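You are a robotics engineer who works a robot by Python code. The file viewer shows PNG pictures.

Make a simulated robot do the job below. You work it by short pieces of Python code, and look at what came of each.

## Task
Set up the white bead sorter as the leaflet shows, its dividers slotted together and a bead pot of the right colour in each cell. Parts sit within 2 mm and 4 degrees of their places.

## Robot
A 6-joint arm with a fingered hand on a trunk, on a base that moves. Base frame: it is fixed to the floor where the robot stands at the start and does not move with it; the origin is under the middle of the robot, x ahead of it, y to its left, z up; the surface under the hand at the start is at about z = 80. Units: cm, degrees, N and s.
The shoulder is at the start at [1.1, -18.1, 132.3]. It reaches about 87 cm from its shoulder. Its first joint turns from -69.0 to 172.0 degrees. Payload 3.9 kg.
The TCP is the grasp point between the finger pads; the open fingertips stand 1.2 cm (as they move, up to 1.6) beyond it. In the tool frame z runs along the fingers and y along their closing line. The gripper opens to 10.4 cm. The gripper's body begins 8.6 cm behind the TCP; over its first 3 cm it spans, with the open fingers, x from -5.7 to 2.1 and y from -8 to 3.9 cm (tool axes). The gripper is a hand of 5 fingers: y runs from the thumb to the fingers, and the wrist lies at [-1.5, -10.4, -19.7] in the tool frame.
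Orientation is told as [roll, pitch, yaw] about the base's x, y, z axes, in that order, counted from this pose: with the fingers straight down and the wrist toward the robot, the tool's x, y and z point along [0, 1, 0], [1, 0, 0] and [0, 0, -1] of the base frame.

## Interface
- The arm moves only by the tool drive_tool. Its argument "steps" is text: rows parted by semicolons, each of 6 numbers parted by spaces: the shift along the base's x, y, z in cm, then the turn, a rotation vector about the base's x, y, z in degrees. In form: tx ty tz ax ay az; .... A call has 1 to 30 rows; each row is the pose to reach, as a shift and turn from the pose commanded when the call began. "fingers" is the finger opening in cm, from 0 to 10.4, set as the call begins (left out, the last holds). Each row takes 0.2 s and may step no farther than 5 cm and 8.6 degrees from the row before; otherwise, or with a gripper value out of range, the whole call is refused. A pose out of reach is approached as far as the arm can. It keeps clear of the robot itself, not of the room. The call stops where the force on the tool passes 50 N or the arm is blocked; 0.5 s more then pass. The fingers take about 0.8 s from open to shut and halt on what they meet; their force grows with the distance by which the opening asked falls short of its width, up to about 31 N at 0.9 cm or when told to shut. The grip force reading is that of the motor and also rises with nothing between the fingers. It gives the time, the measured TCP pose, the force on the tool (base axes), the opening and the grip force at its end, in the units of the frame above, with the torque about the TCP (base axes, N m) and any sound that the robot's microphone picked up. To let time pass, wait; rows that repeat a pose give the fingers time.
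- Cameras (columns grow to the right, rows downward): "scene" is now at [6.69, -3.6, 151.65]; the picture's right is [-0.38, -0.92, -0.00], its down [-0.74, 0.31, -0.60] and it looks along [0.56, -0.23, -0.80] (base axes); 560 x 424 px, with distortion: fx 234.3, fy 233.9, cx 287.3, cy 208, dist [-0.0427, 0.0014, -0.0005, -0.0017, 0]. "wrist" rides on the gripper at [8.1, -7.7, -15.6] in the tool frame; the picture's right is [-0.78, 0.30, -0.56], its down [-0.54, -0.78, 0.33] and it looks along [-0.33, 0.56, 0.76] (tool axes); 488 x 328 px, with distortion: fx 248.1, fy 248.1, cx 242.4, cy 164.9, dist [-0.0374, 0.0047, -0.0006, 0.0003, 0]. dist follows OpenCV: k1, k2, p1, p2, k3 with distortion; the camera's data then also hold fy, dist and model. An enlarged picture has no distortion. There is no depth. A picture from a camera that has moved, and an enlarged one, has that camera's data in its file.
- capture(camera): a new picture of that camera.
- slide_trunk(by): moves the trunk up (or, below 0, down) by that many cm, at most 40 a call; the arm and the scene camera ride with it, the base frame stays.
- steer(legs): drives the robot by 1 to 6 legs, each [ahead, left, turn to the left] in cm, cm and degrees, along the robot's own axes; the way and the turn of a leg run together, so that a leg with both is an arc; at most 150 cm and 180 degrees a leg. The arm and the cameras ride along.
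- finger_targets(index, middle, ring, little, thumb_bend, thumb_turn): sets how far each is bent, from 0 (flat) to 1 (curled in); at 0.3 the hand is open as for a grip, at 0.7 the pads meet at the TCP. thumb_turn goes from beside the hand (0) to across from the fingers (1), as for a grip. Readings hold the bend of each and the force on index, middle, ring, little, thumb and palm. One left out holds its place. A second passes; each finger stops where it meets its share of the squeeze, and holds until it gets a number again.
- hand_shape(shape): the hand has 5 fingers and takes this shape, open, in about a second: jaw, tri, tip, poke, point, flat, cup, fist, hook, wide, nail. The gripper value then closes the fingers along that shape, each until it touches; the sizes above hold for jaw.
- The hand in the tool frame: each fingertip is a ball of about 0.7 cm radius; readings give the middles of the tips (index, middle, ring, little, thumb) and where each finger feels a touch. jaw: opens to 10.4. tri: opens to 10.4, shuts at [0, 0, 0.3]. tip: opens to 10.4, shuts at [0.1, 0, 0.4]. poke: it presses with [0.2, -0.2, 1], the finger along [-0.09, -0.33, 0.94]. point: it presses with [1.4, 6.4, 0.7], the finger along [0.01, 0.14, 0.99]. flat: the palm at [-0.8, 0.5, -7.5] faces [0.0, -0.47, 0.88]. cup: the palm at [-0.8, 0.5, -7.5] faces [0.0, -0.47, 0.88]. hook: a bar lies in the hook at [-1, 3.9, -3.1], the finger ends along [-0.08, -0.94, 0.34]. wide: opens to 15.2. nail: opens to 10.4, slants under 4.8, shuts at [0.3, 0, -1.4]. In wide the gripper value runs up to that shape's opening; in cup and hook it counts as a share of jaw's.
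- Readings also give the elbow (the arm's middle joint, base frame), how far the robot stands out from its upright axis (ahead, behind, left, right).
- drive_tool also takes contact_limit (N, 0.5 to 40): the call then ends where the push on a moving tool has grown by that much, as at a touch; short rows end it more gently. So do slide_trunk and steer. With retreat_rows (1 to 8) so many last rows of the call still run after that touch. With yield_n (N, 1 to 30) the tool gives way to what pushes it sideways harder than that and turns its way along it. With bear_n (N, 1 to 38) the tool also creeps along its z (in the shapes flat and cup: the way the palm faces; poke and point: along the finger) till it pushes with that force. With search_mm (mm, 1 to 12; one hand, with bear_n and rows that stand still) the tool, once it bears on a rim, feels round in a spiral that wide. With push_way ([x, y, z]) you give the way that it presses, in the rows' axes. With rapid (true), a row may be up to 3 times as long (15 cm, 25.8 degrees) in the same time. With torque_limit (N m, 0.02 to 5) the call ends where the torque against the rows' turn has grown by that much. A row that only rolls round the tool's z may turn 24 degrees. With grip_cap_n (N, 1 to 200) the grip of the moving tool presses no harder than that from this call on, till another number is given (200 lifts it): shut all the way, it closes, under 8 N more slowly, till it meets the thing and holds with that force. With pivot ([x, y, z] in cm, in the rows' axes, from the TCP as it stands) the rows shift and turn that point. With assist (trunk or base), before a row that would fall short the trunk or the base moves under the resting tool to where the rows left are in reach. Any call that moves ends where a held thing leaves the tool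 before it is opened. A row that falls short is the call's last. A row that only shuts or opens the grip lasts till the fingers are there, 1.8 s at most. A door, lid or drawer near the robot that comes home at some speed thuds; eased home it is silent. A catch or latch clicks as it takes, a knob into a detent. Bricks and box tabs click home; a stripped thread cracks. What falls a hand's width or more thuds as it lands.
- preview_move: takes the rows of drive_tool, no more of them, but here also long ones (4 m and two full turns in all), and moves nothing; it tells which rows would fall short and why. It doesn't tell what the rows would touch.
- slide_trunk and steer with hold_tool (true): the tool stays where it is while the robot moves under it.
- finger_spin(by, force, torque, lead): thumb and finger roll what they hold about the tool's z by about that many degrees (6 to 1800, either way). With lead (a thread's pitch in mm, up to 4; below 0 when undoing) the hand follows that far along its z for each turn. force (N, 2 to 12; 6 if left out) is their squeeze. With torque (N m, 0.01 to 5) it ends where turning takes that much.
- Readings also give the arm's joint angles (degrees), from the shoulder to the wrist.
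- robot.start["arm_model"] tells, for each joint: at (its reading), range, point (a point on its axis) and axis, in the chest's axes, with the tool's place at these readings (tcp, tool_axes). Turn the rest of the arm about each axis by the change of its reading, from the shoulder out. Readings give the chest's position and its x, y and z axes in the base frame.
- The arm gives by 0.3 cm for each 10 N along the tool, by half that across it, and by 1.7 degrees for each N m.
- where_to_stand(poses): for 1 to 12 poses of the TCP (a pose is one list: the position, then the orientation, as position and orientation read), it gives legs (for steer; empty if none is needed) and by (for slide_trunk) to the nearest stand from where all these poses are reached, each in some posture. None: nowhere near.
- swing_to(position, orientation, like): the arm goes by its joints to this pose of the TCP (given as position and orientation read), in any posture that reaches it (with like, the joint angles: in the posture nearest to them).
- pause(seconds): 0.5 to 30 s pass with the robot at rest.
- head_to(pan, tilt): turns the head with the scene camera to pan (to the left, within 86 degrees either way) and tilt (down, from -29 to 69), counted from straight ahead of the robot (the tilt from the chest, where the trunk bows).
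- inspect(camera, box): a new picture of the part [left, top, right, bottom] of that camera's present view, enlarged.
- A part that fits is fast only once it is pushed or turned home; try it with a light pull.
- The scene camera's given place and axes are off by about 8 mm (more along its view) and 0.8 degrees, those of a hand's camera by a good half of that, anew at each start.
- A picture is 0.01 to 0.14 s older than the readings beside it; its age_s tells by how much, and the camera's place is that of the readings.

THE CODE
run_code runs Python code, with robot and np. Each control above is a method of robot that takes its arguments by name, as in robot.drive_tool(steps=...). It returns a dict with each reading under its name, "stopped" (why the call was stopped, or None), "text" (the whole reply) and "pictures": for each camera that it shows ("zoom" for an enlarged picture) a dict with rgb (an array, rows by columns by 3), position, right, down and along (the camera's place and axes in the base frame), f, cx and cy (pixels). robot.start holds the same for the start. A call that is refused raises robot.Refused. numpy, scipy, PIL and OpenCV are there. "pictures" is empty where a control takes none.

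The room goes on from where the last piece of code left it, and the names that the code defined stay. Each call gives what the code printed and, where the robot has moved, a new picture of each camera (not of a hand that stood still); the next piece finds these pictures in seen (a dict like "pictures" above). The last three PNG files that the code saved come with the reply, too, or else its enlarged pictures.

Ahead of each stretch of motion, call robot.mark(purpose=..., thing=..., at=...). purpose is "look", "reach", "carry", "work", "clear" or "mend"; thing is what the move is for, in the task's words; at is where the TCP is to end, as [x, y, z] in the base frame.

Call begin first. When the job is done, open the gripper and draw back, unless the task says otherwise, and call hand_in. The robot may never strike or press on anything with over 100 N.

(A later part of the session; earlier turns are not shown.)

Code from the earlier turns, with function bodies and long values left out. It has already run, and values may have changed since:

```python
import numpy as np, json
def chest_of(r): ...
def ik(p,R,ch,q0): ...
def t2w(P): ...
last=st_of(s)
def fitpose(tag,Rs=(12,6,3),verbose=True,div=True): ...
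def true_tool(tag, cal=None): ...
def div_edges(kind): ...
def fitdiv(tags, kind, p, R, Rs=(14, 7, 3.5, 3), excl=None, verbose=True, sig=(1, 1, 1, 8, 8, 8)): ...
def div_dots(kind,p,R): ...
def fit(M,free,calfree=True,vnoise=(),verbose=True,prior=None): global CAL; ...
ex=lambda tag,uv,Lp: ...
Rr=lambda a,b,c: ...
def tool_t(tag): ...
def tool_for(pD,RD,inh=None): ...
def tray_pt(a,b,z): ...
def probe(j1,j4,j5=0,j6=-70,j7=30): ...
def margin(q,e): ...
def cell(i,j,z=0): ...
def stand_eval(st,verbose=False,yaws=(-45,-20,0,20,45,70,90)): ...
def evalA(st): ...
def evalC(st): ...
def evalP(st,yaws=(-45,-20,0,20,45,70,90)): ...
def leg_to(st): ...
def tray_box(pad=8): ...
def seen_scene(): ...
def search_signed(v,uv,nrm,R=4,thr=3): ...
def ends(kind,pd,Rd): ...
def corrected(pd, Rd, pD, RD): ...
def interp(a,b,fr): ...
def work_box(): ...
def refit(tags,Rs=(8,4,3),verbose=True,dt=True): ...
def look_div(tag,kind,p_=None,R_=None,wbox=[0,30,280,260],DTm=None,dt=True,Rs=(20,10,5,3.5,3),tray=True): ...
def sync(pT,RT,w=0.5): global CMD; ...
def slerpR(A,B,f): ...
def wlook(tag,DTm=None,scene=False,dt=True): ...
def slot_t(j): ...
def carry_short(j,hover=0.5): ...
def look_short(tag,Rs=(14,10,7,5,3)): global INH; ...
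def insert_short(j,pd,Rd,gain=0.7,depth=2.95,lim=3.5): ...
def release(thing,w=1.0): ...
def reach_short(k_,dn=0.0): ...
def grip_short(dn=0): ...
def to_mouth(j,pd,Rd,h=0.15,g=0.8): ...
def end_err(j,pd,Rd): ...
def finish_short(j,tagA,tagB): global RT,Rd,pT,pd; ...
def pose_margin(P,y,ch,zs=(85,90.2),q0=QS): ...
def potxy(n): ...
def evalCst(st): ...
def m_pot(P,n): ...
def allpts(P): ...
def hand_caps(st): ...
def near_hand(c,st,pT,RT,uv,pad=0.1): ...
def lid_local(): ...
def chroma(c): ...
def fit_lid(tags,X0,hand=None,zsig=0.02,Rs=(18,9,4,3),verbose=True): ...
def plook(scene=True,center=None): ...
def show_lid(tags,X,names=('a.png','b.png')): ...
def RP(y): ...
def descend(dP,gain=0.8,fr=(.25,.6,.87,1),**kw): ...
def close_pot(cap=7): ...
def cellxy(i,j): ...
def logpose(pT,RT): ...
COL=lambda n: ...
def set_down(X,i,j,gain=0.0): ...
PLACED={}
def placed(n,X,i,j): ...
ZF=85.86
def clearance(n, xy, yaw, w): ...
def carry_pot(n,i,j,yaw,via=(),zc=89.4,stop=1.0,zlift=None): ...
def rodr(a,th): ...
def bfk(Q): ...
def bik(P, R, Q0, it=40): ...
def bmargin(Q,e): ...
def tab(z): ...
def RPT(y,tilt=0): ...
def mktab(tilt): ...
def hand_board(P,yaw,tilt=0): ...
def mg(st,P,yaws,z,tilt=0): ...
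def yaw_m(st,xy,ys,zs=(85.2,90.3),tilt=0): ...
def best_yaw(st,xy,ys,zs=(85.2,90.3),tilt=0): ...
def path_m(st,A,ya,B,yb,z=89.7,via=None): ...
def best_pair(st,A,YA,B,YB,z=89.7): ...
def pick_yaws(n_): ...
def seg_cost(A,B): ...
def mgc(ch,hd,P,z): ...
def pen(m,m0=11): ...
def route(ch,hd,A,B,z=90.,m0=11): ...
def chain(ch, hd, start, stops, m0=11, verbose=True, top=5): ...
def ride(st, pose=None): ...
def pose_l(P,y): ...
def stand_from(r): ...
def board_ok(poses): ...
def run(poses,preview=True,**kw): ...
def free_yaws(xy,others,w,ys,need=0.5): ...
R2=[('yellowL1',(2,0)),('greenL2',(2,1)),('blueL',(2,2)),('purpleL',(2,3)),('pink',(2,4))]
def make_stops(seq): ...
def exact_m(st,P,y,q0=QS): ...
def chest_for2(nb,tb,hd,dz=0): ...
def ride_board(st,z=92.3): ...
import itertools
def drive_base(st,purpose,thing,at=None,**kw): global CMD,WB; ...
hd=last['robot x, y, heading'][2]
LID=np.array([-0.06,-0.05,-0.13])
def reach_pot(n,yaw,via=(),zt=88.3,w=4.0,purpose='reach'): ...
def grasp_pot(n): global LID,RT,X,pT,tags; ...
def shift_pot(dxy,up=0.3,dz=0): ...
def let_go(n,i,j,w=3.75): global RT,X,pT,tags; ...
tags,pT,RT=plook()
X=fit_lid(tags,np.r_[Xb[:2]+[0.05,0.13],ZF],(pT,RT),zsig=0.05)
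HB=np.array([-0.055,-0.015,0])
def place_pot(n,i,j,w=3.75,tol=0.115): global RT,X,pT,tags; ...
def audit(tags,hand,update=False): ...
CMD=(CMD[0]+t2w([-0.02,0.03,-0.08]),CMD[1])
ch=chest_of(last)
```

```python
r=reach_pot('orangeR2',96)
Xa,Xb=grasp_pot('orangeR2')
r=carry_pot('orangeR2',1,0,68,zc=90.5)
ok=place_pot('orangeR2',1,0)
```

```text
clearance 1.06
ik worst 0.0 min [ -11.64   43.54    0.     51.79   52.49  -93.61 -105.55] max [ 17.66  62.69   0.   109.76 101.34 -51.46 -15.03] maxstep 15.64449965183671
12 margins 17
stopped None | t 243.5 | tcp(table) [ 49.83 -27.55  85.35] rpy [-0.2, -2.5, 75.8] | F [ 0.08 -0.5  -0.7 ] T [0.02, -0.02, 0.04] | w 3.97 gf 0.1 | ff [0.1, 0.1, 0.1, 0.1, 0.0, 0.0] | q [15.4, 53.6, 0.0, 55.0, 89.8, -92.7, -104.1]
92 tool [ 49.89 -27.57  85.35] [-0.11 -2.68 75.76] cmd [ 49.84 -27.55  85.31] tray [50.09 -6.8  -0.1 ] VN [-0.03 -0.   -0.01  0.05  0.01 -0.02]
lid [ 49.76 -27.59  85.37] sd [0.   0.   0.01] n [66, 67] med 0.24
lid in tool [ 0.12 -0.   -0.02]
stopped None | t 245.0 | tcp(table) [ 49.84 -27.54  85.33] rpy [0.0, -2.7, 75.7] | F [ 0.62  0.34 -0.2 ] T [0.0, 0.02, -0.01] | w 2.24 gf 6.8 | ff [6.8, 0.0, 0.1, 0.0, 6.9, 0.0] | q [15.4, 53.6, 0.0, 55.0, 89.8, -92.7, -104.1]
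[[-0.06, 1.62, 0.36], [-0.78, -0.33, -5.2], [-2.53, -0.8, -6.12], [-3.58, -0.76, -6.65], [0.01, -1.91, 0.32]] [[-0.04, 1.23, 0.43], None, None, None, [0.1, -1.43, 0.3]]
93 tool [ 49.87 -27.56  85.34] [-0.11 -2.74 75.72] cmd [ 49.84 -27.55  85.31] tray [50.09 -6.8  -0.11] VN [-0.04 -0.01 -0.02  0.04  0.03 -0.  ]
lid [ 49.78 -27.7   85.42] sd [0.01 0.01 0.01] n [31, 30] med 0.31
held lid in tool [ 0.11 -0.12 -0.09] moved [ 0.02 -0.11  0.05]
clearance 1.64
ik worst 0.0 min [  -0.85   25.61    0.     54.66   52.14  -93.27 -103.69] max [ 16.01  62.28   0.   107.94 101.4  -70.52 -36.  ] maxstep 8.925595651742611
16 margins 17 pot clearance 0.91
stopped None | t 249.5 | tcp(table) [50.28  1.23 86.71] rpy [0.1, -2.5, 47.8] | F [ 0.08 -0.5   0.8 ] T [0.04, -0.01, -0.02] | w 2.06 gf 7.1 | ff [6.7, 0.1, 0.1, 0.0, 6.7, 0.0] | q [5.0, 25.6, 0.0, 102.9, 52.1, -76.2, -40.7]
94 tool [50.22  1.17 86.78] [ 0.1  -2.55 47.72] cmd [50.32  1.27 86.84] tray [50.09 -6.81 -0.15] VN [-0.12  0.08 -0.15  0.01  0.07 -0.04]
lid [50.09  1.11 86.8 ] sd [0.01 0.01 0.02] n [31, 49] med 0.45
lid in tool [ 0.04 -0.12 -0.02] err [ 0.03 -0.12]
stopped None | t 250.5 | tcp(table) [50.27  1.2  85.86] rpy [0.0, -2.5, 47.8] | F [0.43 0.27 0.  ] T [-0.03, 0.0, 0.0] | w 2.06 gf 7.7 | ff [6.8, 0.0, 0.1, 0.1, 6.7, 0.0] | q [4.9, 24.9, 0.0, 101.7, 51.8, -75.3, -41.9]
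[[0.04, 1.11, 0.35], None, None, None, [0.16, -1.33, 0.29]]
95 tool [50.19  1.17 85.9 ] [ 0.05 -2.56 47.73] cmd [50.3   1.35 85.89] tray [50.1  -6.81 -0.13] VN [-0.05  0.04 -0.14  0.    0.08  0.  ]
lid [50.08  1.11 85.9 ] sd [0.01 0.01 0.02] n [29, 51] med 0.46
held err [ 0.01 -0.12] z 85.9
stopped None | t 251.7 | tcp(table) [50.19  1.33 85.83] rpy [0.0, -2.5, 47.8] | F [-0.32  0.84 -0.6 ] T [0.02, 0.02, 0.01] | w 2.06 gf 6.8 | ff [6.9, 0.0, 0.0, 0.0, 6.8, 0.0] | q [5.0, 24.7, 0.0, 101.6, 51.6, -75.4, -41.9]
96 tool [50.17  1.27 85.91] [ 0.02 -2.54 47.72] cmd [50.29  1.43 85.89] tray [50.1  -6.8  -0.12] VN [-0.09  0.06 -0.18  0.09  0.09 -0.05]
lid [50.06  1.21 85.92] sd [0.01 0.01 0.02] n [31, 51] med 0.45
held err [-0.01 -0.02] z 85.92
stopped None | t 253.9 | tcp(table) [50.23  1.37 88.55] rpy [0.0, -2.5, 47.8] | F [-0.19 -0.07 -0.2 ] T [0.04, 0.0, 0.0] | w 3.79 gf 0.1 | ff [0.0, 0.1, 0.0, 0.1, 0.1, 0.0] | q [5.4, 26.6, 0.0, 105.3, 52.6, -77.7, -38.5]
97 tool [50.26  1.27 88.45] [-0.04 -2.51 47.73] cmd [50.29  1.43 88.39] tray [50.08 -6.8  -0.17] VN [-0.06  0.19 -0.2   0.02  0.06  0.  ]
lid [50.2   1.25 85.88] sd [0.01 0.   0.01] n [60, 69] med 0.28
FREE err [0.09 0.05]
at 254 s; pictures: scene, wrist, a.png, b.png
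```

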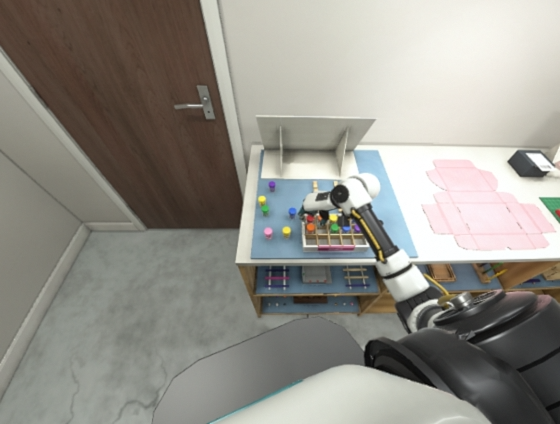

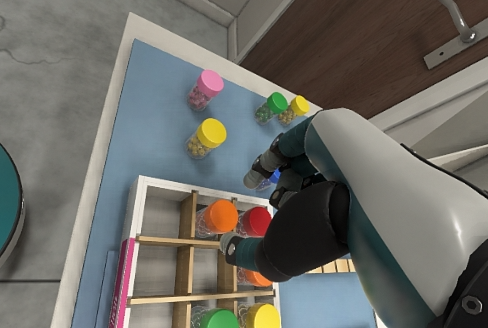

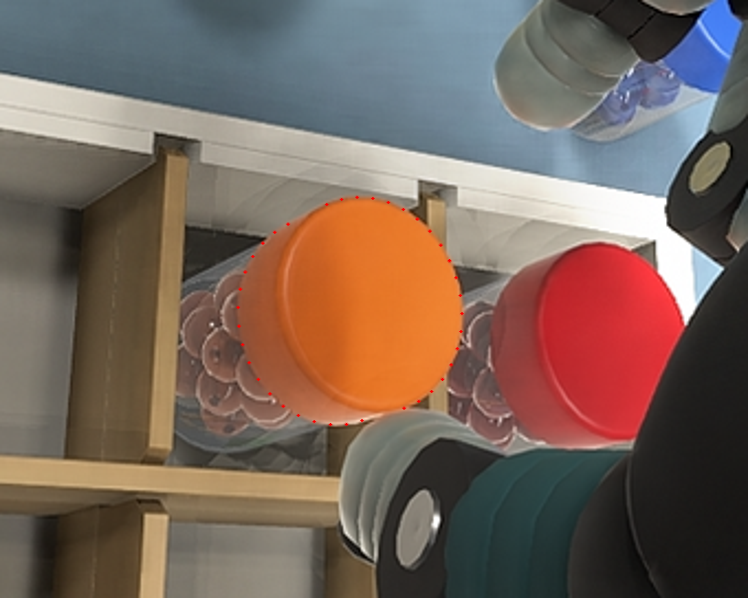

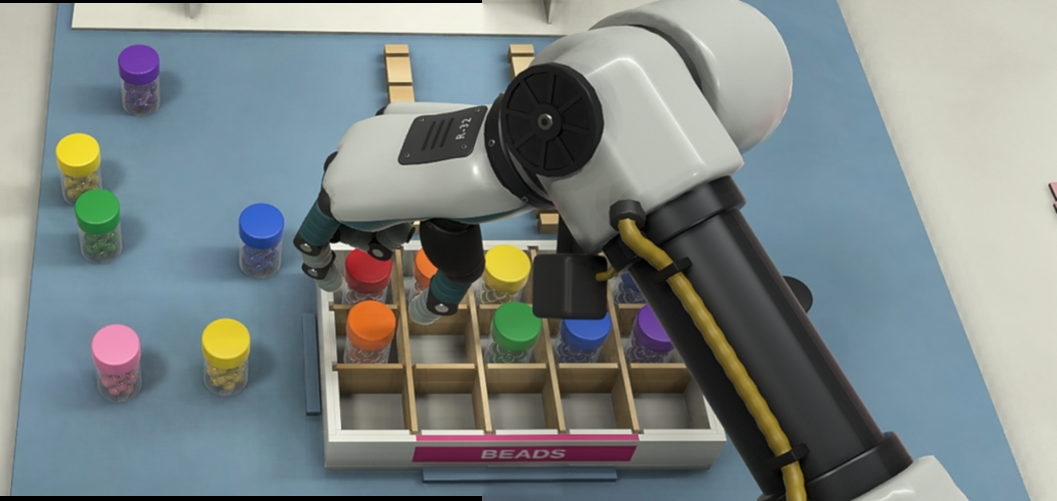

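```python
r=reach_pot('yellowL2',70)
Xa,Xb=grasp_pot('yellowL2')
r=carry_pot('yellowL2',1,1,45,zc=90.4)
ok=place_pot('yellowL2',1,1,w=3.55)
```

```text
clearance 1.24
ik worst 0.0 min [  5.92   9.83   0.    99.26  38.41 -84.27 -44.74] max [ 10.1   24.71   0.   105.1   51.04 -78.36 -38.58] maxstep 5.103121362989606
7 margins 14
stopped None | t 255.7 | tcp(table) [49.38  9.42 85.22] rpy [0.2, -2.6, 49.4] | F [ 0.25 -0.66 -0.8 ] T [-0.01, 0.02, -0.02] | w 3.79 gf 0.0 | ff [0.0, 0.1, 0.0, 0.0, 0.0, 0.0] | q [9.7, 9.3, 0.0, 99.2, 38.0, -80.6, -44.7]
98 tool [49.39  9.34 85.24] [ 0.29 -2.54 49.37] cmd [49.43  9.4  85.31] tray [50.09 -6.8  -0.14] VN [-0.1   0.11 -0.05 -0.02 -0.03  0.02]
lid [49.34  9.36 85.38] sd [0.01 0.   0.01] n [66, 70] med 0.29
lid in tool [ 0.05  0.   -0.14]
stopped None | t 257.2 | tcp(table) [49.36  9.41 85.25] rpy [0.2, -2.6, 49.4] | F [ 0.21 -0.56 -0.1 ] T [0.02, 0.02, 0.0] | w 2.32 gf 6.9 | ff [6.9, 0.0, 0.0, 0.1, 6.9, 0.1] | q [9.7, 9.3, 0.0, 99.2, 38.0, -80.6, -44.7]
[[0.11, 1.55, 0.32], [-0.76, -0.27, -5.25], [-2.46, -0.64, -6.09], [-3.56, -0.87, -6.7], [0.08, -2.04, 0.37]] [[0.12, 1.19, 0.36], None, None, None, [-0.07, -1.41, 0.33]]
99 tool [49.37  9.33 85.26] [ 0.24 -2.57 49.38] cmd [49.43  9.4  85.31] tray [50.09 -6.8  -0.15] VN [-0.1   0.12 -0.05 -0.02 -0.01  0.02]
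lid [49.27  9.3  85.42] sd [0.01 0.01 0.02] n [29, 53] med 0.19
held lid in tool [ 0.09 -0.06 -0.16] moved [-0.08 -0.06  0.05]
clearance 0.35
ik worst 0.0 min [ -4.27  10.25   0.   100.15  38.75 -86.45 -44.  ] max [ 10.96  32.93   0.   114.25  42.5  -63.47 -11.6 ] maxstep 7.452731571593123
11 margins 14 pot clearance 0.9
stopped None | t 259.9 | tcp(table) [50.15 -2.9  86.74] rpy [0.3, -2.4, 24.5] | F [-0.15 -1.02  0.5 ] T [-0.01, 0.01, -0.02] | w 2.21 gf 7.3 | ff [6.1, 0.1, 0.1, 0.0, 5.9, 0.0] | q [-4.4, 29.3, 0.0, 109.6, 40.0, -64.3, -15.3]
100 tool [50.08 -2.92 86.8 ] [ 0.27 -2.53 24.53] cmd [50.26 -2.78 86.77] tray [50.09 -6.8  -0.13] VN [-0.04  0.03 -0.14  0.01  0.09  0.01]
lid [50.   -2.89 86.96] sd [0.02 0.01 0.02] n [29, 46] med 0.25
lid in tool [ 0.03 -0.04 -0.16] err [-0.08 -0.13]
stopped None | t 260.8 | tcp(table) [50.18 -2.75 85.6 ] rpy [0.2, -2.5, 24.6] | F [-1.03 -1.24  1.5 ] T [0.03, 0.01, 0.02] | w 2.23 gf 7.1 | ff [6.4, 0.0, 0.1, 0.1, 7.0, 0.0] | q [-4.1, 27.9, 0.0, 107.7, 39.4, -63.4, -17.0]
[[0.06, 1.19, 0.33], None, None, None, [0.08, -1.34, 0.3]]
101 tool [50.15 -2.8  85.71] [ 0.26 -2.51 24.57] cmd [50.31 -2.7  85.64] tray [50.09 -6.8  -0.14] VN [-0.05  0.02 -0.12  0.04 -0.01  0.07]
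lid [50.02 -2.77 85.9 ] sd [0.01 0.01 0.02] n [30, 50] med 0.37
held err [-0.06 -0.01] z 85.9
stopped None | t 262.8 | tcp(table) [50.19 -2.8  88.09] rpy [0.2, -2.5, 24.6] | F [ 0.08  0.35 -0.7 ] T [-0.01, -0.01, 0.01] | w 3.69 gf 0.1 | ff [0.0, 0.1, 0.1, 0.0, 0.1, 0.0] | q [-4.1, 30.4, 0.0, 111.5, 40.2, -65.8, -13.6]
102 tool [50.15 -2.81 88.18] [ 0.22 -2.51 24.54] cmd [50.31 -2.7  88.14] tray [50.09 -6.8  -0.15] VN [-0.07  0.1  -0.2  -0.01  0.17 -0.03]
lid [50.04 -2.79 85.88] sd [0.01 0.   0.01] n [61, 69] med 0.28
FREE err [-0.07  0.02]
at 263 s; pictures: scene, wrist, a.png, b.png
```

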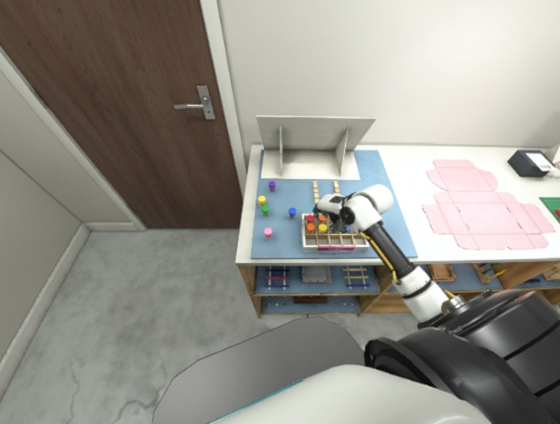

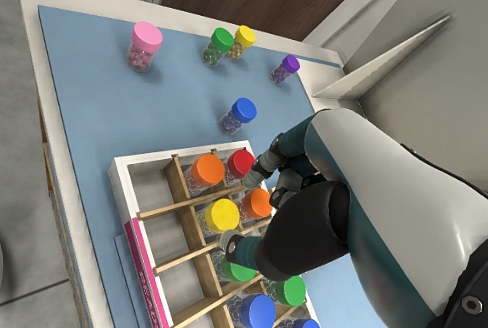

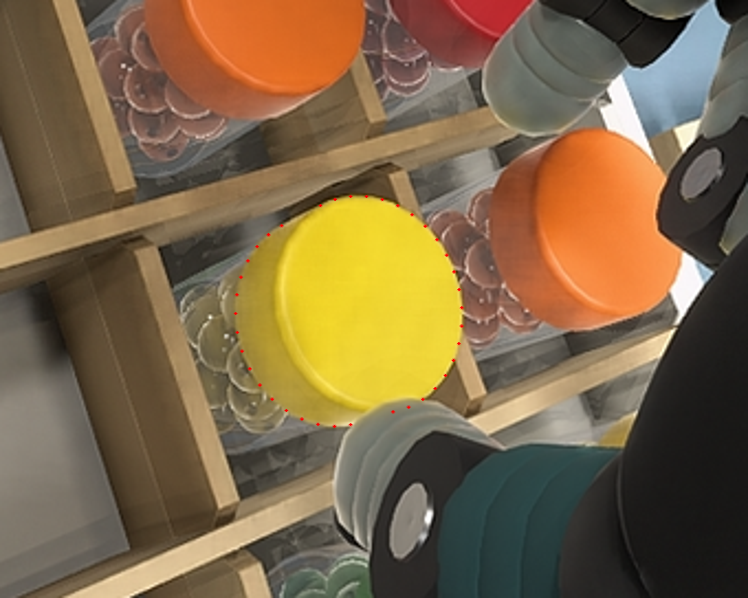

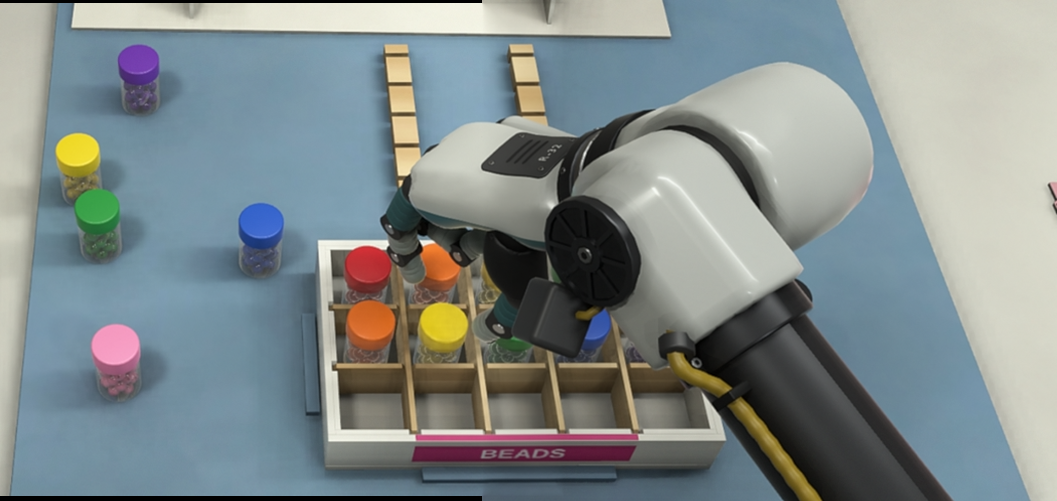

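```python
ch=chest_of(last);out=[]
for perm in itertools.permutations(R2):
    stp=make_stops(list(perm))
    if min(len(s[2]) for s in stp)==0: continue
    b=chain(ch,hd,np.r_[pT[:2],45],stp,verbose=False,top=3);out.append((b[0],min(min(h[3],h[4]) for h in b[2]),perm,stp))
out.sort(key=lambda o:o[0])
for o in out[:8]: print(round(o[0],1),o[1],[p[0] for p in o[2]])
b=chain(ch,hd,np.r_[pT[:2],45],out[0][3])
for lab,xy,ys in[('c23',cellxy(2,3),(45,48,51)),('c24',cellxy(2,4),(75,82,90,97)),('pink',potxy('pink'),(85,90,95,100)),('purpleL',potxy('purpleL'),(15,25,35,45))]:
    print(lab,[(y,[round(float(margin(*ik(t2w(np.r_[xy,z]),RP(y),ch,last['joint angles']))),1) for z in(85.3,88.5,90.9)]) for y in ys])
```

```text
82.2 8 ['yellowL1', 'pink', 'blueL', 'greenL2', 'purpleL']
82.2 8 ['yellowL1', 'pink', 'greenL2', 'blueL', 'purpleL']
82.3 8 ['blueL', 'yellowL1', 'pink', 'greenL2', 'purpleL']
82.6 8 ['blueL', 'pink', 'yellowL1', 'greenL2', 'purpleL']
82.7 8 ['greenL2', 'pink', 'yellowL1', 'blueL', 'purpleL']
82.7 8 ['yellowL1', 'greenL2', 'blueL', 'pink', 'purpleL']
82.7 8 ['blueL', 'yellowL1', 'greenL2', 'pink', 'purpleL']
82.8 8 ['yellowL1', 'greenL2', 'pink', 'blueL', 'purpleL']
   yellowL1 yaw 60.0 via [] path m 14 m 14 cost 7.6
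   c20 yaw 75.0 via [] path m 14 m 27 cost 7.4
   pink yaw 90.0 via [] path m 10 m 10 cost 4.5
   c24 yaw 90.0 via [] path m 10 m 15 cost 9.3
   blueL yaw 75.0 via [] path m 15 m 24 cost 7.6
   c22 yaw 75.0 via [] path m 24 m 26 cost 5.5
   greenL2 yaw 60.0 via [] path m 11 m 11 cost 8.3
   c21 yaw 45.0 via [] path m 11 m 20 cost 7.2
   purpleL yaw 15.0 via [] path m 13 m 10 cost 9.4
   c23 yaw 45.0 via [] path m 11 m 8 cost 11.0
c23 [(45, [29.2, 21.0, 10.6]), (48, [28.9, 19.9, 9.3]), (51, [28.1, 19.0, 8.4])]
c24 [(75, [20.6, 11.7, 2.5]), (82, [22.8, 15.3, 8.2]), (90, [25.6, 19.2, 13.6]), (97, [28.2, 22.5, 17.8])]
pink [(85, [9.1, 9.5, 9.9]), (90, [10.1, 10.6, 11.0]), (95, [11.1, 11.5, 11.8]), (100, [11.8, 12.3, 9.4])]
purpleL [(15, [13.5, 13.0, 12.8]), (25, [15.6, 15.1, 15.0]), (35, [14.7, 17.6, 17.4]), (45, [-20.2, 20.3, 20.0])]
at 263 s; pictures: none, as the robot has not moved
```

```python
print([(y,round(float(clearance('yellowL1',potxy('yellowL1'),y,4.0)),2),round(float(margin(*ik(t2w(np.r_[potxy('yellowL1'),85.2]),RP(y),ch,last['joint angles']))),1)) for y in(60,66,72,78)])
r=reach_pot('yellowL1',68)
Xa,Xb=grasp_pot('yellowL1')
_=audit(tags,(pT,RT))
r=carry_pot('yellowL1',2,0,70,zc=90.4)
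ok=place_pot('yellowL1',2,0)
```

```text
[(60, 0.93, 14.3), (66, 1.27, 15.8), (72, 1.57, 17.3), (78, 1.86, 18.8)]
clearance 1.37
ik worst 0.0 min [ -1.84   1.89   0.    49.41  31.16 -76.47 -54.21] max [ 42.36  28.53   0.   109.3   40.14 -66.14 -16.12] maxstep 8.015049248442523
12 margins 16
stopped None | t 265.7 | tcp(table) [63.02 18.36 85.12] rpy [0.0, -2.4, 47.6] | F [0.46 0.49 0.3 ] T [0.03, 0.0, 0.01] | w 3.69 gf 0.1 | ff [0.1, 0.0, 0.0, 0.0, 0.0, 0.1] | q [41.8, 1.5, 0.0, 50.7, 31.8, -66.8, -53.6]
103 tool [62.97 18.35 85.19] [ 0.18 -2.31 47.54] cmd [63.13 18.45 85.31] tray [50.08 -6.79 -0.16] VN [-0.08 -0.04 -0.28 -0.04 -0.06  0.05]
lid [63.03 18.41 85.39] sd [0.01 0.01 0.01] n [60, 65] med 0.28
lid in tool [-0.03  0.09 -0.2 ]
stopped None | t 267.3 | tcp(table) [63.16 18.26 85.21] rpy [0.0, -2.2, 47.5] | F [ 1.35 -0.46 -0.5 ] T [-0.02, -0.01, -0.02] | w 2.39 gf 6.5 | ff [5.3, 0.1, 0.1, 0.0, 5.4, 0.0] | q [41.9, 1.6, 0.0, 50.6, 31.8, -66.7, -53.7]
[[0.16, 1.7, 0.44], [-0.87, -0.37, -5.28], [-2.49, -0.74, -6.11], [-3.66, -0.7, -6.69], [-0.02, -1.99, 0.33]] [[0.08, 1.32, 0.42], None, None, None, [0.02, -1.42, 0.28]]
104 tool [63.   18.29 85.15] [ 0.12 -2.32 47.52] cmd [63.13 18.45 85.31] tray [50.07 -6.79 -0.13] VN [-0.1  -0.02 -0.27 -0.04 -0.03  0.04]
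lid [62.96 18.28 85.45] sd [0.01 0.01 0.02] n [33, 49] med 0.24
held lid in tool [ 0.03 -0.01 -0.3 ] moved [-0.07 -0.12  0.05]
(0, 0) red hidden
(0, 1) orangeR1 hidden
(0, 2) yellowR err [0.01 0.01] moved [ 0.02 -0.  ] n [43] med 0.19
(0, 3) greenL1 err [ 0.08 -0.06] moved [-0.01  0.  ] n [55] med 0.33
(0, 4) blueR1 err [-0.09 -0.06] moved [-0.   -0.03] n [60] med 0.4
(1, 0) orangeR2 err [-0.1  -0.32] moved [-0.22 -0.35] n [6] med 0.46
(1, 1) yellowL2 err [0.09 0.23] moved [0.13 0.23] n [6] med 0.13
(1, 2) greenR hidden
(1, 3) blueR2 err [0.11 0.01] moved [ 0.01 -0.01] n [24] med 0.44
(1, 4) purpleR err [-0.   -0.09] moved [ 0.03 -0.01] n [56] med 0.5
clearance 1.85
ik worst 0.0 min [ -2.63   2.03   0.    52.35  30.99 -85.49 -53.06] max [ 41.59  30.88   0.   115.34  55.31 -67.93 -33.35] maxstep 9.930509820808041
15 margins 16 pot clearance 1.04
stopped None | t 271.0 | tcp(table) [46.02  1.2  86.57] rpy [0.0, -2.5, 49.7] | F [-0.61 -0.66  0.1 ] T [0.04, -0.02, 0.0] | w 2.38 gf 6.8 | ff [5.3, 0.1, 0.1, 0.0, 5.3, 0.0] | q [-2.4, 27.1, 0.0, 110.9, 52.7, -74.9, -39.1]
105 tool [45.98  1.09 86.57] [ 0.06 -2.56 49.64] cmd [46.18  1.23 86.63] tray [50.1  -6.8  -0.09] VN [-0.12  0.13 -0.16  0.05  0.06  0.14]
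lid [45.97  1.06 86.87] sd [0.01 0.01 0.02] n [31, 50] med 0.41
lid in tool [-0.05 -0.03 -0.3 ] err [-0.1  -0.18]
stopped None | t 271.9 | tcp(table) [46.14  1.39 85.58] rpy [0.1, -2.5, 49.7] | F [0.12 0.26 0.6 ] T [0.0, 0.02, 0.03] | w 2.45 gf 7.2 | ff [6.4, 0.1, 0.0, 0.0, 6.5, 0.0] | q [-2.1, 25.7, 0.0, 109.1, 52.0, -74.4, -40.7]
[[0.08, 1.38, 0.43], None, None, None, [0.0, -1.31, 0.33]]
106 tool [46.1   1.26 85.57] [ 0.15 -2.58 49.64] cmd [46.24  1.34 85.6 ] tray [50.09 -6.8  -0.13] VN [-0.11  0.02 -0.16  0.03  0.03  0.13]
lid [46.1   1.28 85.91] sd [0.01 0.01 0.02] n [29, 53] med 0.24
held err [0.03 0.04] z 85.9
stopped None | t 274.2 | tcp(table) [46.15  1.35 87.99] rpy [0.0, -2.5, 49.7] | F [-0.59  0.42 -0.8 ] T [-0.02, 0.0, 0.02] | w 3.96 gf 0.1 | ff [0.0, 0.1, 0.0, 0.0, 0.0, 0.1] | q [-1.9, 28.0, 0.0, 112.8, 53.2, -76.2, -37.1]
107 tool [46.12  1.23 88.04] [ 0.09 -2.55 49.63] cmd [46.24  1.34 88.1 ] tray [50.09 -6.8  -0.12] VN [-0.08 -0.06 -0.19  0.19 -0.03 -0.02]
lid [46.14  1.28 85.88] sd [0.01 0.   0.01] n [64, 68] med 0.3
FREE err [0.03 0.08]
at 274 s; pictures: scene, wrist, a.png, b.png
```

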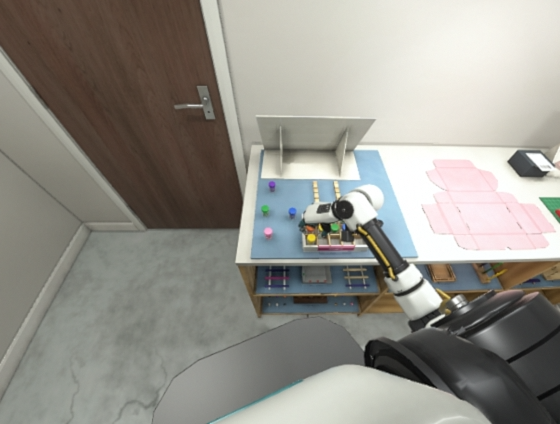

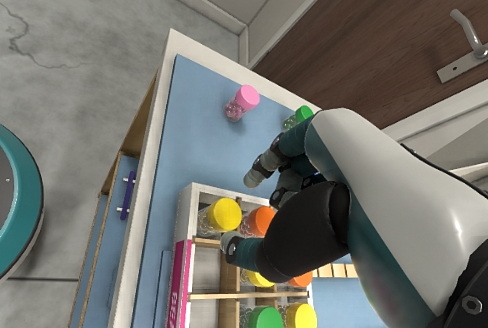

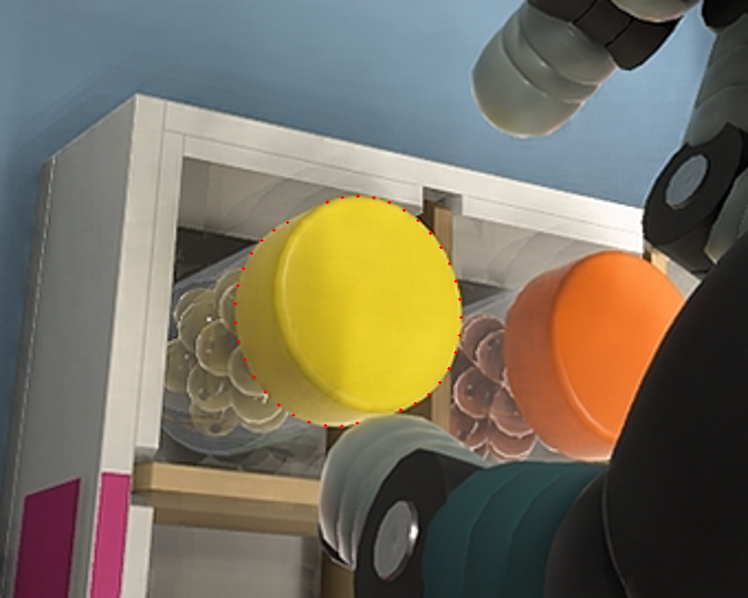

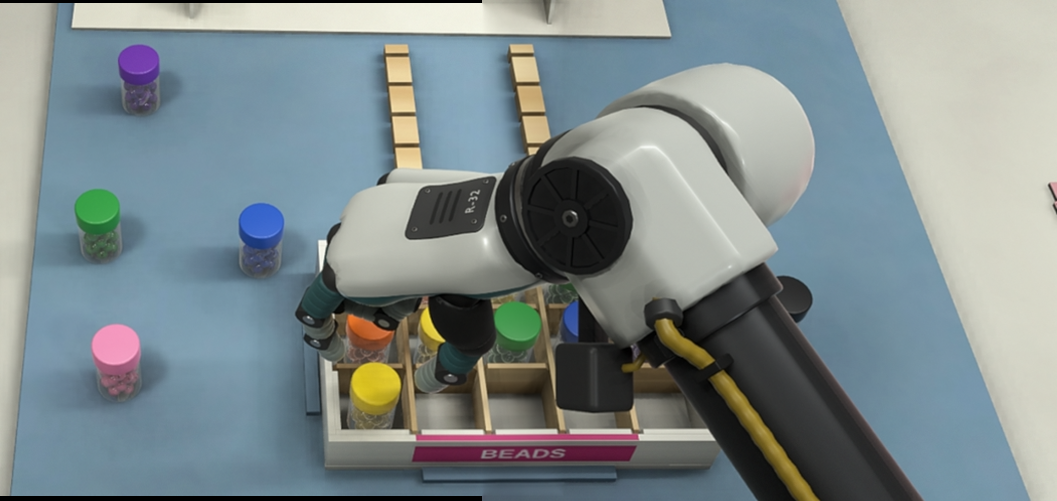

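```python
CMD=(CMD[0]+t2w([-0.05,-0.05,-0.04]),CMD[1])
r=reach_pot('greenL2',70)
Xa,Xb=grasp_pot('greenL2')
r=carry_pot('greenL2',2,1,45,zc=90.4)
ok=place_pot('greenL2',2,1,w=3.55)
```

```text
clearance 4.58
ik worst 0.0 min [ -0.06   2.05   0.    68.13  31.61 -82.99 -51.44] max [ 31.34  26.37   0.   110.73  52.26 -73.55 -38.  ] maxstep 6.526082481610416
11 margins 13
stopped None | t 276.7 | tcp(table) [58.69 17.08 85.17] rpy [0.1, -2.4, 49.6] | F [0.19 0.07 0.  ] T [-0.04, 0.01, 0.01] | w 3.96 gf 0.0 | ff [0.1, 0.0, 0.0, 0.0, 0.0, 0.1] | q [31.3, 1.7, 0.0, 68.9, 31.6, -74.2, -51.2]
108 tool [58.62 16.98 85.27] [ 0.19 -2.47 49.72] cmd [58.72 17.03 85.31] tray [50.09 -6.79 -0.12] VN [-0.02  0.08 -0.22 -0.05 -0.    0.02]
lid [58.63 16.99 85.39] sd [0.01 0.01 0.01] n [61, 70] med 0.24
lid in tool [-0.01  0.02 -0.12]
stopped None | t 278.2 | tcp(table) [58.74 17.08 85.31] rpy [0.1, -2.4, 49.7] | F [-0.09 -0.04  0.6 ] T [0.04, 0.01, -0.01] | w 2.21 gf 7.1 | ff [6.6, 0.0, 0.0, 0.0, 6.5, 0.0] | q [31.2, 1.8, 0.0, 68.9, 31.7, -74.2, -51.3]
[[0.06, 1.55, 0.42], [-0.8, -0.29, -5.3], [-2.46, -0.79, -5.98], [-3.68, -0.78, -6.58], [0.08, -1.92, 0.23]] [[0.1, 1.2, 0.37], None, None, None, [0.05, -1.33, 0.34]]
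109 tool [58.65 16.94 85.22] [ 0.16 -2.5  49.74] cmd [58.72 17.03 85.31] tray [50.09 -6.79 -0.12] VN [-0.02  0.08 -0.19 -0.02 -0.04 -0.01]
lid [58.56 16.83 85.41] sd [0.02 0.01 0.02] n [28, 46] med 0.28
held lid in tool [ 0.05 -0.13 -0.2 ] moved [-0.07 -0.16  0.02]
clearance 0.53
ik worst 0.0 min [-12.39   2.19   0.    70.05  31.39 -83.3  -50.58] max [ 31.43  34.77   0.   121.43  39.9  -61.26  -6.72] maxstep 7.961100669447077
15 margins 13 pot clearance 0.96
stopped None | t 281.9 | tcp(table) [46.16 -2.69 86.75] rpy [0.1, -2.6, 24.4] | F [ 0.64 -0.29  0.1 ] T [0.0, -0.01, 0.04] | w 2.2 gf 6.9 | ff [6.3, 0.1, 0.0, 0.0, 6.3, 0.0] | q [-11.8, 29.9, 0.0, 116.9, 37.2, -62.6, -11.5]
110 tool [46.16 -2.76 86.85] [ 0.09 -2.6  24.37] cmd [46.26 -2.72 86.73] tray [50.1  -6.8  -0.12] VN [-0.06  0.08 -0.07  0.04  0.02  0.03]
lid [46.04 -2.83 87.04] sd [0.02 0.01 0.03] n [21, 34] med 0.2
lid in tool [-0.02 -0.14 -0.19] err [-0.04 -0.09]
stopped stopped in row 3: the force on the tool changed by as much as was asked; the commanded pose now lies on the row's line, as far along as the tool got | t 283.4 | tcp(table) [46.23 -2.52 85.78] rpy [0.1, -2.6, 24.4] | F [-1.24  0.17  1.5 ] T [0.0, 0.0, 0.0] | w 2.21 gf 6.9 | ff [6.7, 0.0, 0.1, 0.1, 6.8, 0.0] | q [-11.6, 28.4, 0.0, 115.0, 36.8, -61.8, -13.3]
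[[0.03, 1.19, 0.42], None, None, None, [-0.03, -1.44, 0.31]]
111 tool [46.2  -2.71 85.72] [ 0.1  -2.57 24.38] cmd [46.23 -2.52 85.78] tray [50.1  -6.8  -0.09] VN [ 0.1   0.02 -0.21  0.03  0.06 -0.01]
lid [46.11 -2.79 85.88] sd [0.02 0.01 0.02] n [21, 32] med 0.34
held err [ 0.03 -0.04] z 85.88
stopped None | t 285.6 | tcp(table) [46.28 -2.61 88.05] rpy [0.1, -2.6, 24.4] | F [0.55 0.53 0.  ] T [-0.01, 0.01, -0.05] | w 3.65 gf 0.0 | ff [0.1, 0.0, 0.0, 0.0, 0.0, 0.1] | q [-11.8, 31.3, 0.0, 118.8, 37.6, -63.7, -9.6]
112 tool [46.16 -2.73 88.11] [ 0.09 -2.57 24.37] cmd [46.23 -2.52 88.28] tray [50.09 -6.8  -0.16] VN [-0.12  0.05 -0.08  0.06  0.13  0.  ]
lid [46.12 -2.79 85.87] sd [0.01 0.   0.02] n [35, 48] med 0.33
FREE err [ 0.01 -0.  ]
at 286 s; pictures: scene, wrist, a.png, b.png
```

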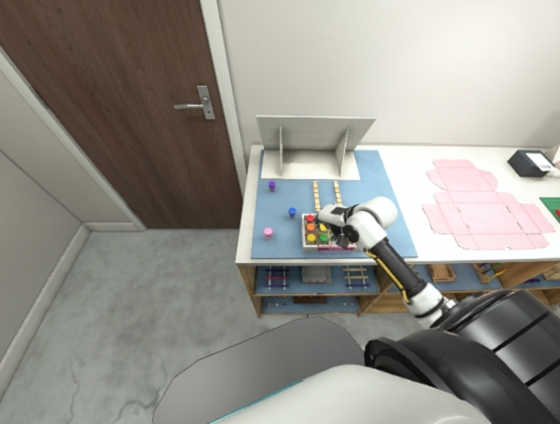

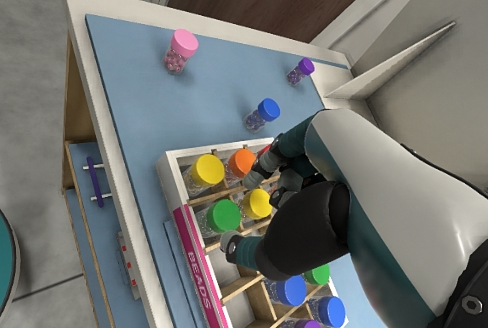

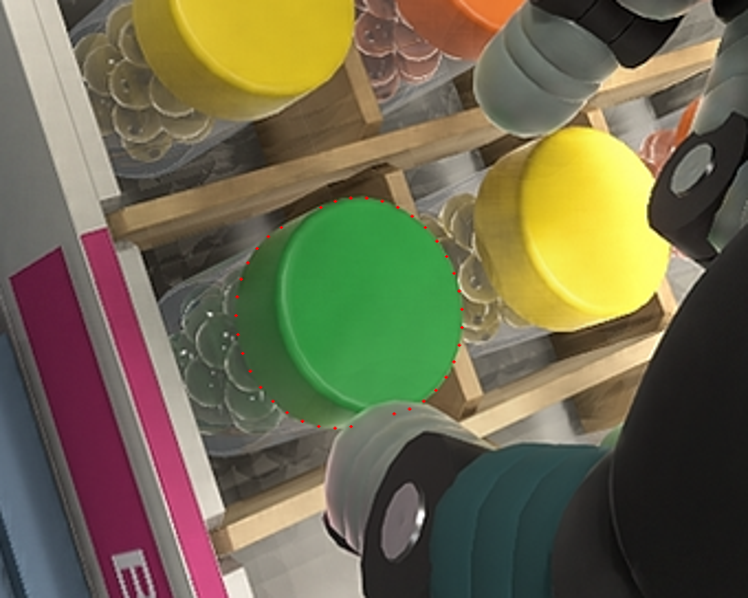

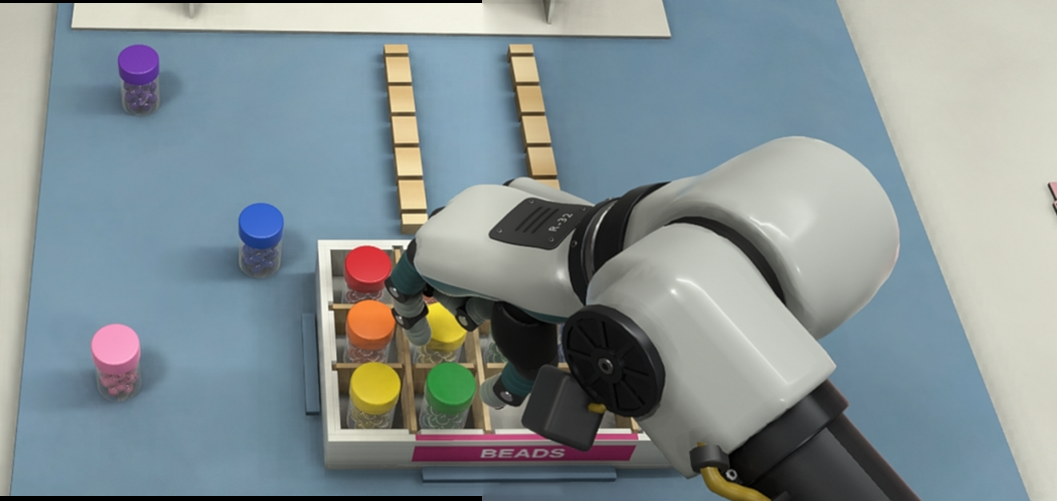

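```python
CMD=(t2w([46.28,-2.66,88.16]),CMD[1])
r=reach_pot('blueL',40,w=3.85)
Xa,Xb=grasp_pot('blueL')
r=carry_pot('blueL',2,2,45,zc=90.4)
ok=place_pot('blueL',2,2,w=3.55)
```

```text
clearance 2.02
ik worst 0.0 min [ -9.6    8.08   0.    88.52  20.92 -72.68 -20.04] max [ 15.89  29.69   0.   117.11  37.13 -64.92 -10.63] maxstep 5.629188340533398
10 margins 14
stopped None | t 288.0 | tcp(table) [57.66  7.35 85.16] rpy [-0.1, -2.4, 19.5] | F [-0.2   0.25  0.1 ] T [-0.04, -0.02, 0.01] | w 3.65 gf 0.0 | ff [0.0, 0.0, 0.0, 0.0, 0.0, 0.0] | q [15.7, 7.5, 0.0, 88.7, 20.1, -66.9, -20.0]
113 tool [57.55  7.33 85.2 ] [-0.01 -2.34 19.47] cmd [57.62  7.26 85.31] tray [50.09 -6.8  -0.12] VN [-0.01  0.02 -0.09  0.    0.04 -0.01]
lid [57.53  7.22 85.39] sd [0.01 0.   0.02] n [58, 8] med 0.26
lid in tool [-0.07 -0.08 -0.2 ]
stopped None | t 289.6 | tcp(table) [57.67  7.35 85.21] rpy [-0.2, -2.4, 19.4] | F [ 0.47 -0.68  0.5 ] T [-0.01, 0.04, 0.01] | w 2.34 gf 7.5 | ff [5.8, 0.1, 0.0, 0.0, 5.9, 0.0] | q [15.6, 7.5, 0.0, 88.8, 20.1, -66.9, -20.0]
[[-0.05, 1.69, 0.46], [-0.8, -0.31, -5.34], [-2.51, -0.72, -6.05], [-3.69, -0.85, -6.71], [0.01, -1.91, 0.24]] [[0.0, 1.18, 0.45], None, None, None, [0.07, -1.45, 0.29]]
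114 tool [57.56  7.34 85.24] [-0.04 -2.43 19.45] cmd [57.62  7.26 85.31] tray [50.09 -6.8  -0.13] VN [-0.02  0.02 -0.09 -0.    0.05 -0.01]
lid [57.58  7.25 85.43] sd [0.02 0.01 0.03] n [29] med 0.16
held lid in tool [-0.08 -0.03 -0.18] moved [0.05 0.03 0.03]
clearance 0.4
ik worst 0.0 min [-19.31   8.4    0.    90.04  21.09 -76.04 -19.45] max [ 16.64  48.01   0.   121.13  46.   -52.04  -1.08] maxstep 7.966873300983927
13 margins 14 pot clearance 0.9
stopped None | t 293.4 | tcp(table) [46.23 -6.56 86.81] rpy [0.1, -2.1, 24.3] | F [-0.44  0.05 -0.6 ] T [-0.02, 0.03, 0.02] | w 2.29 gf 6.6 | ff [5.6, 0.0, 0.1, 0.1, 5.5, 0.0] | q [-17.0, 40.8, 0.0, 116.4, 43.7, -54.5, -8.2]
115 tool [46.11 -6.74 86.8 ] [ 0.04 -2.19 24.27] cmd [46.16 -6.66 86.74] tray [50.09 -6.8  -0.13] VN [ 0.05  0.14 -0.12  0.04  0.05  0.08]
lid [46.15 -6.85 87.  ] sd [0.02 0.01 0.02] n [23, 42] med 0.3
lid in tool [-0.17 -0.06 -0.21] err [ 0.09 -0.11]
stopped None | t 294.6 | tcp(table) [46.09 -6.49 85.66] rpy [0.0, -2.3, 24.4] | F [-0.36  0.4   0.6 ] T [0.0, -0.01, 0.0] | w 2.31 gf 7.0 | ff [6.0, 0.0, 0.0, 0.0, 5.8, 0.1] | q [-16.5, 38.6, 0.0, 114.8, 43.1, -54.3, -10.3]
[[-0.06, 1.28, 0.41], None, None, None, [-0.03, -1.42, 0.33]]
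116 tool [46.02 -6.58 85.67] [ 0.02 -2.27 24.29] cmd [46.1  -6.58 85.58] tray [50.09 -6.8  -0.11] VN [ 0.01  0.08 -0.15  0.1   0.07  0.04]
lid [46.08 -6.68 85.89] sd [0.01 0.01 0.02] n [23, 38] med 0.22
held err [0.02 0.06] z 85.89
stopped None | t 296.7 | tcp(table) [46.15 -6.66 88.11] rpy [0.1, -2.2, 24.2] | F [-0.44  0.05  0.4 ] T [0.01, 0.01, 0.0] | w 3.68 gf 0.1 | ff [0.1, 0.0, 0.0, 0.0, 0.0, 0.0] | q [-17.6, 43.3, 0.0, 118.4, 44.2, -54.6, -5.5]
117 tool [46.08 -6.7  88.16] [ 0.03 -2.19 24.27] cmd [46.1  -6.58 88.08] tray [50.09 -6.8  -0.14] VN [-0.02  0.01 -0.08  0.08  0.06 -0.01]
lid [46.08 -6.73 85.87] sd [0.01 0.   0.02] n [37, 46] med 0.25
FREE err [-0.01  0.06]
at 297 s; pictures: scene, wrist, a.png, b.png
```

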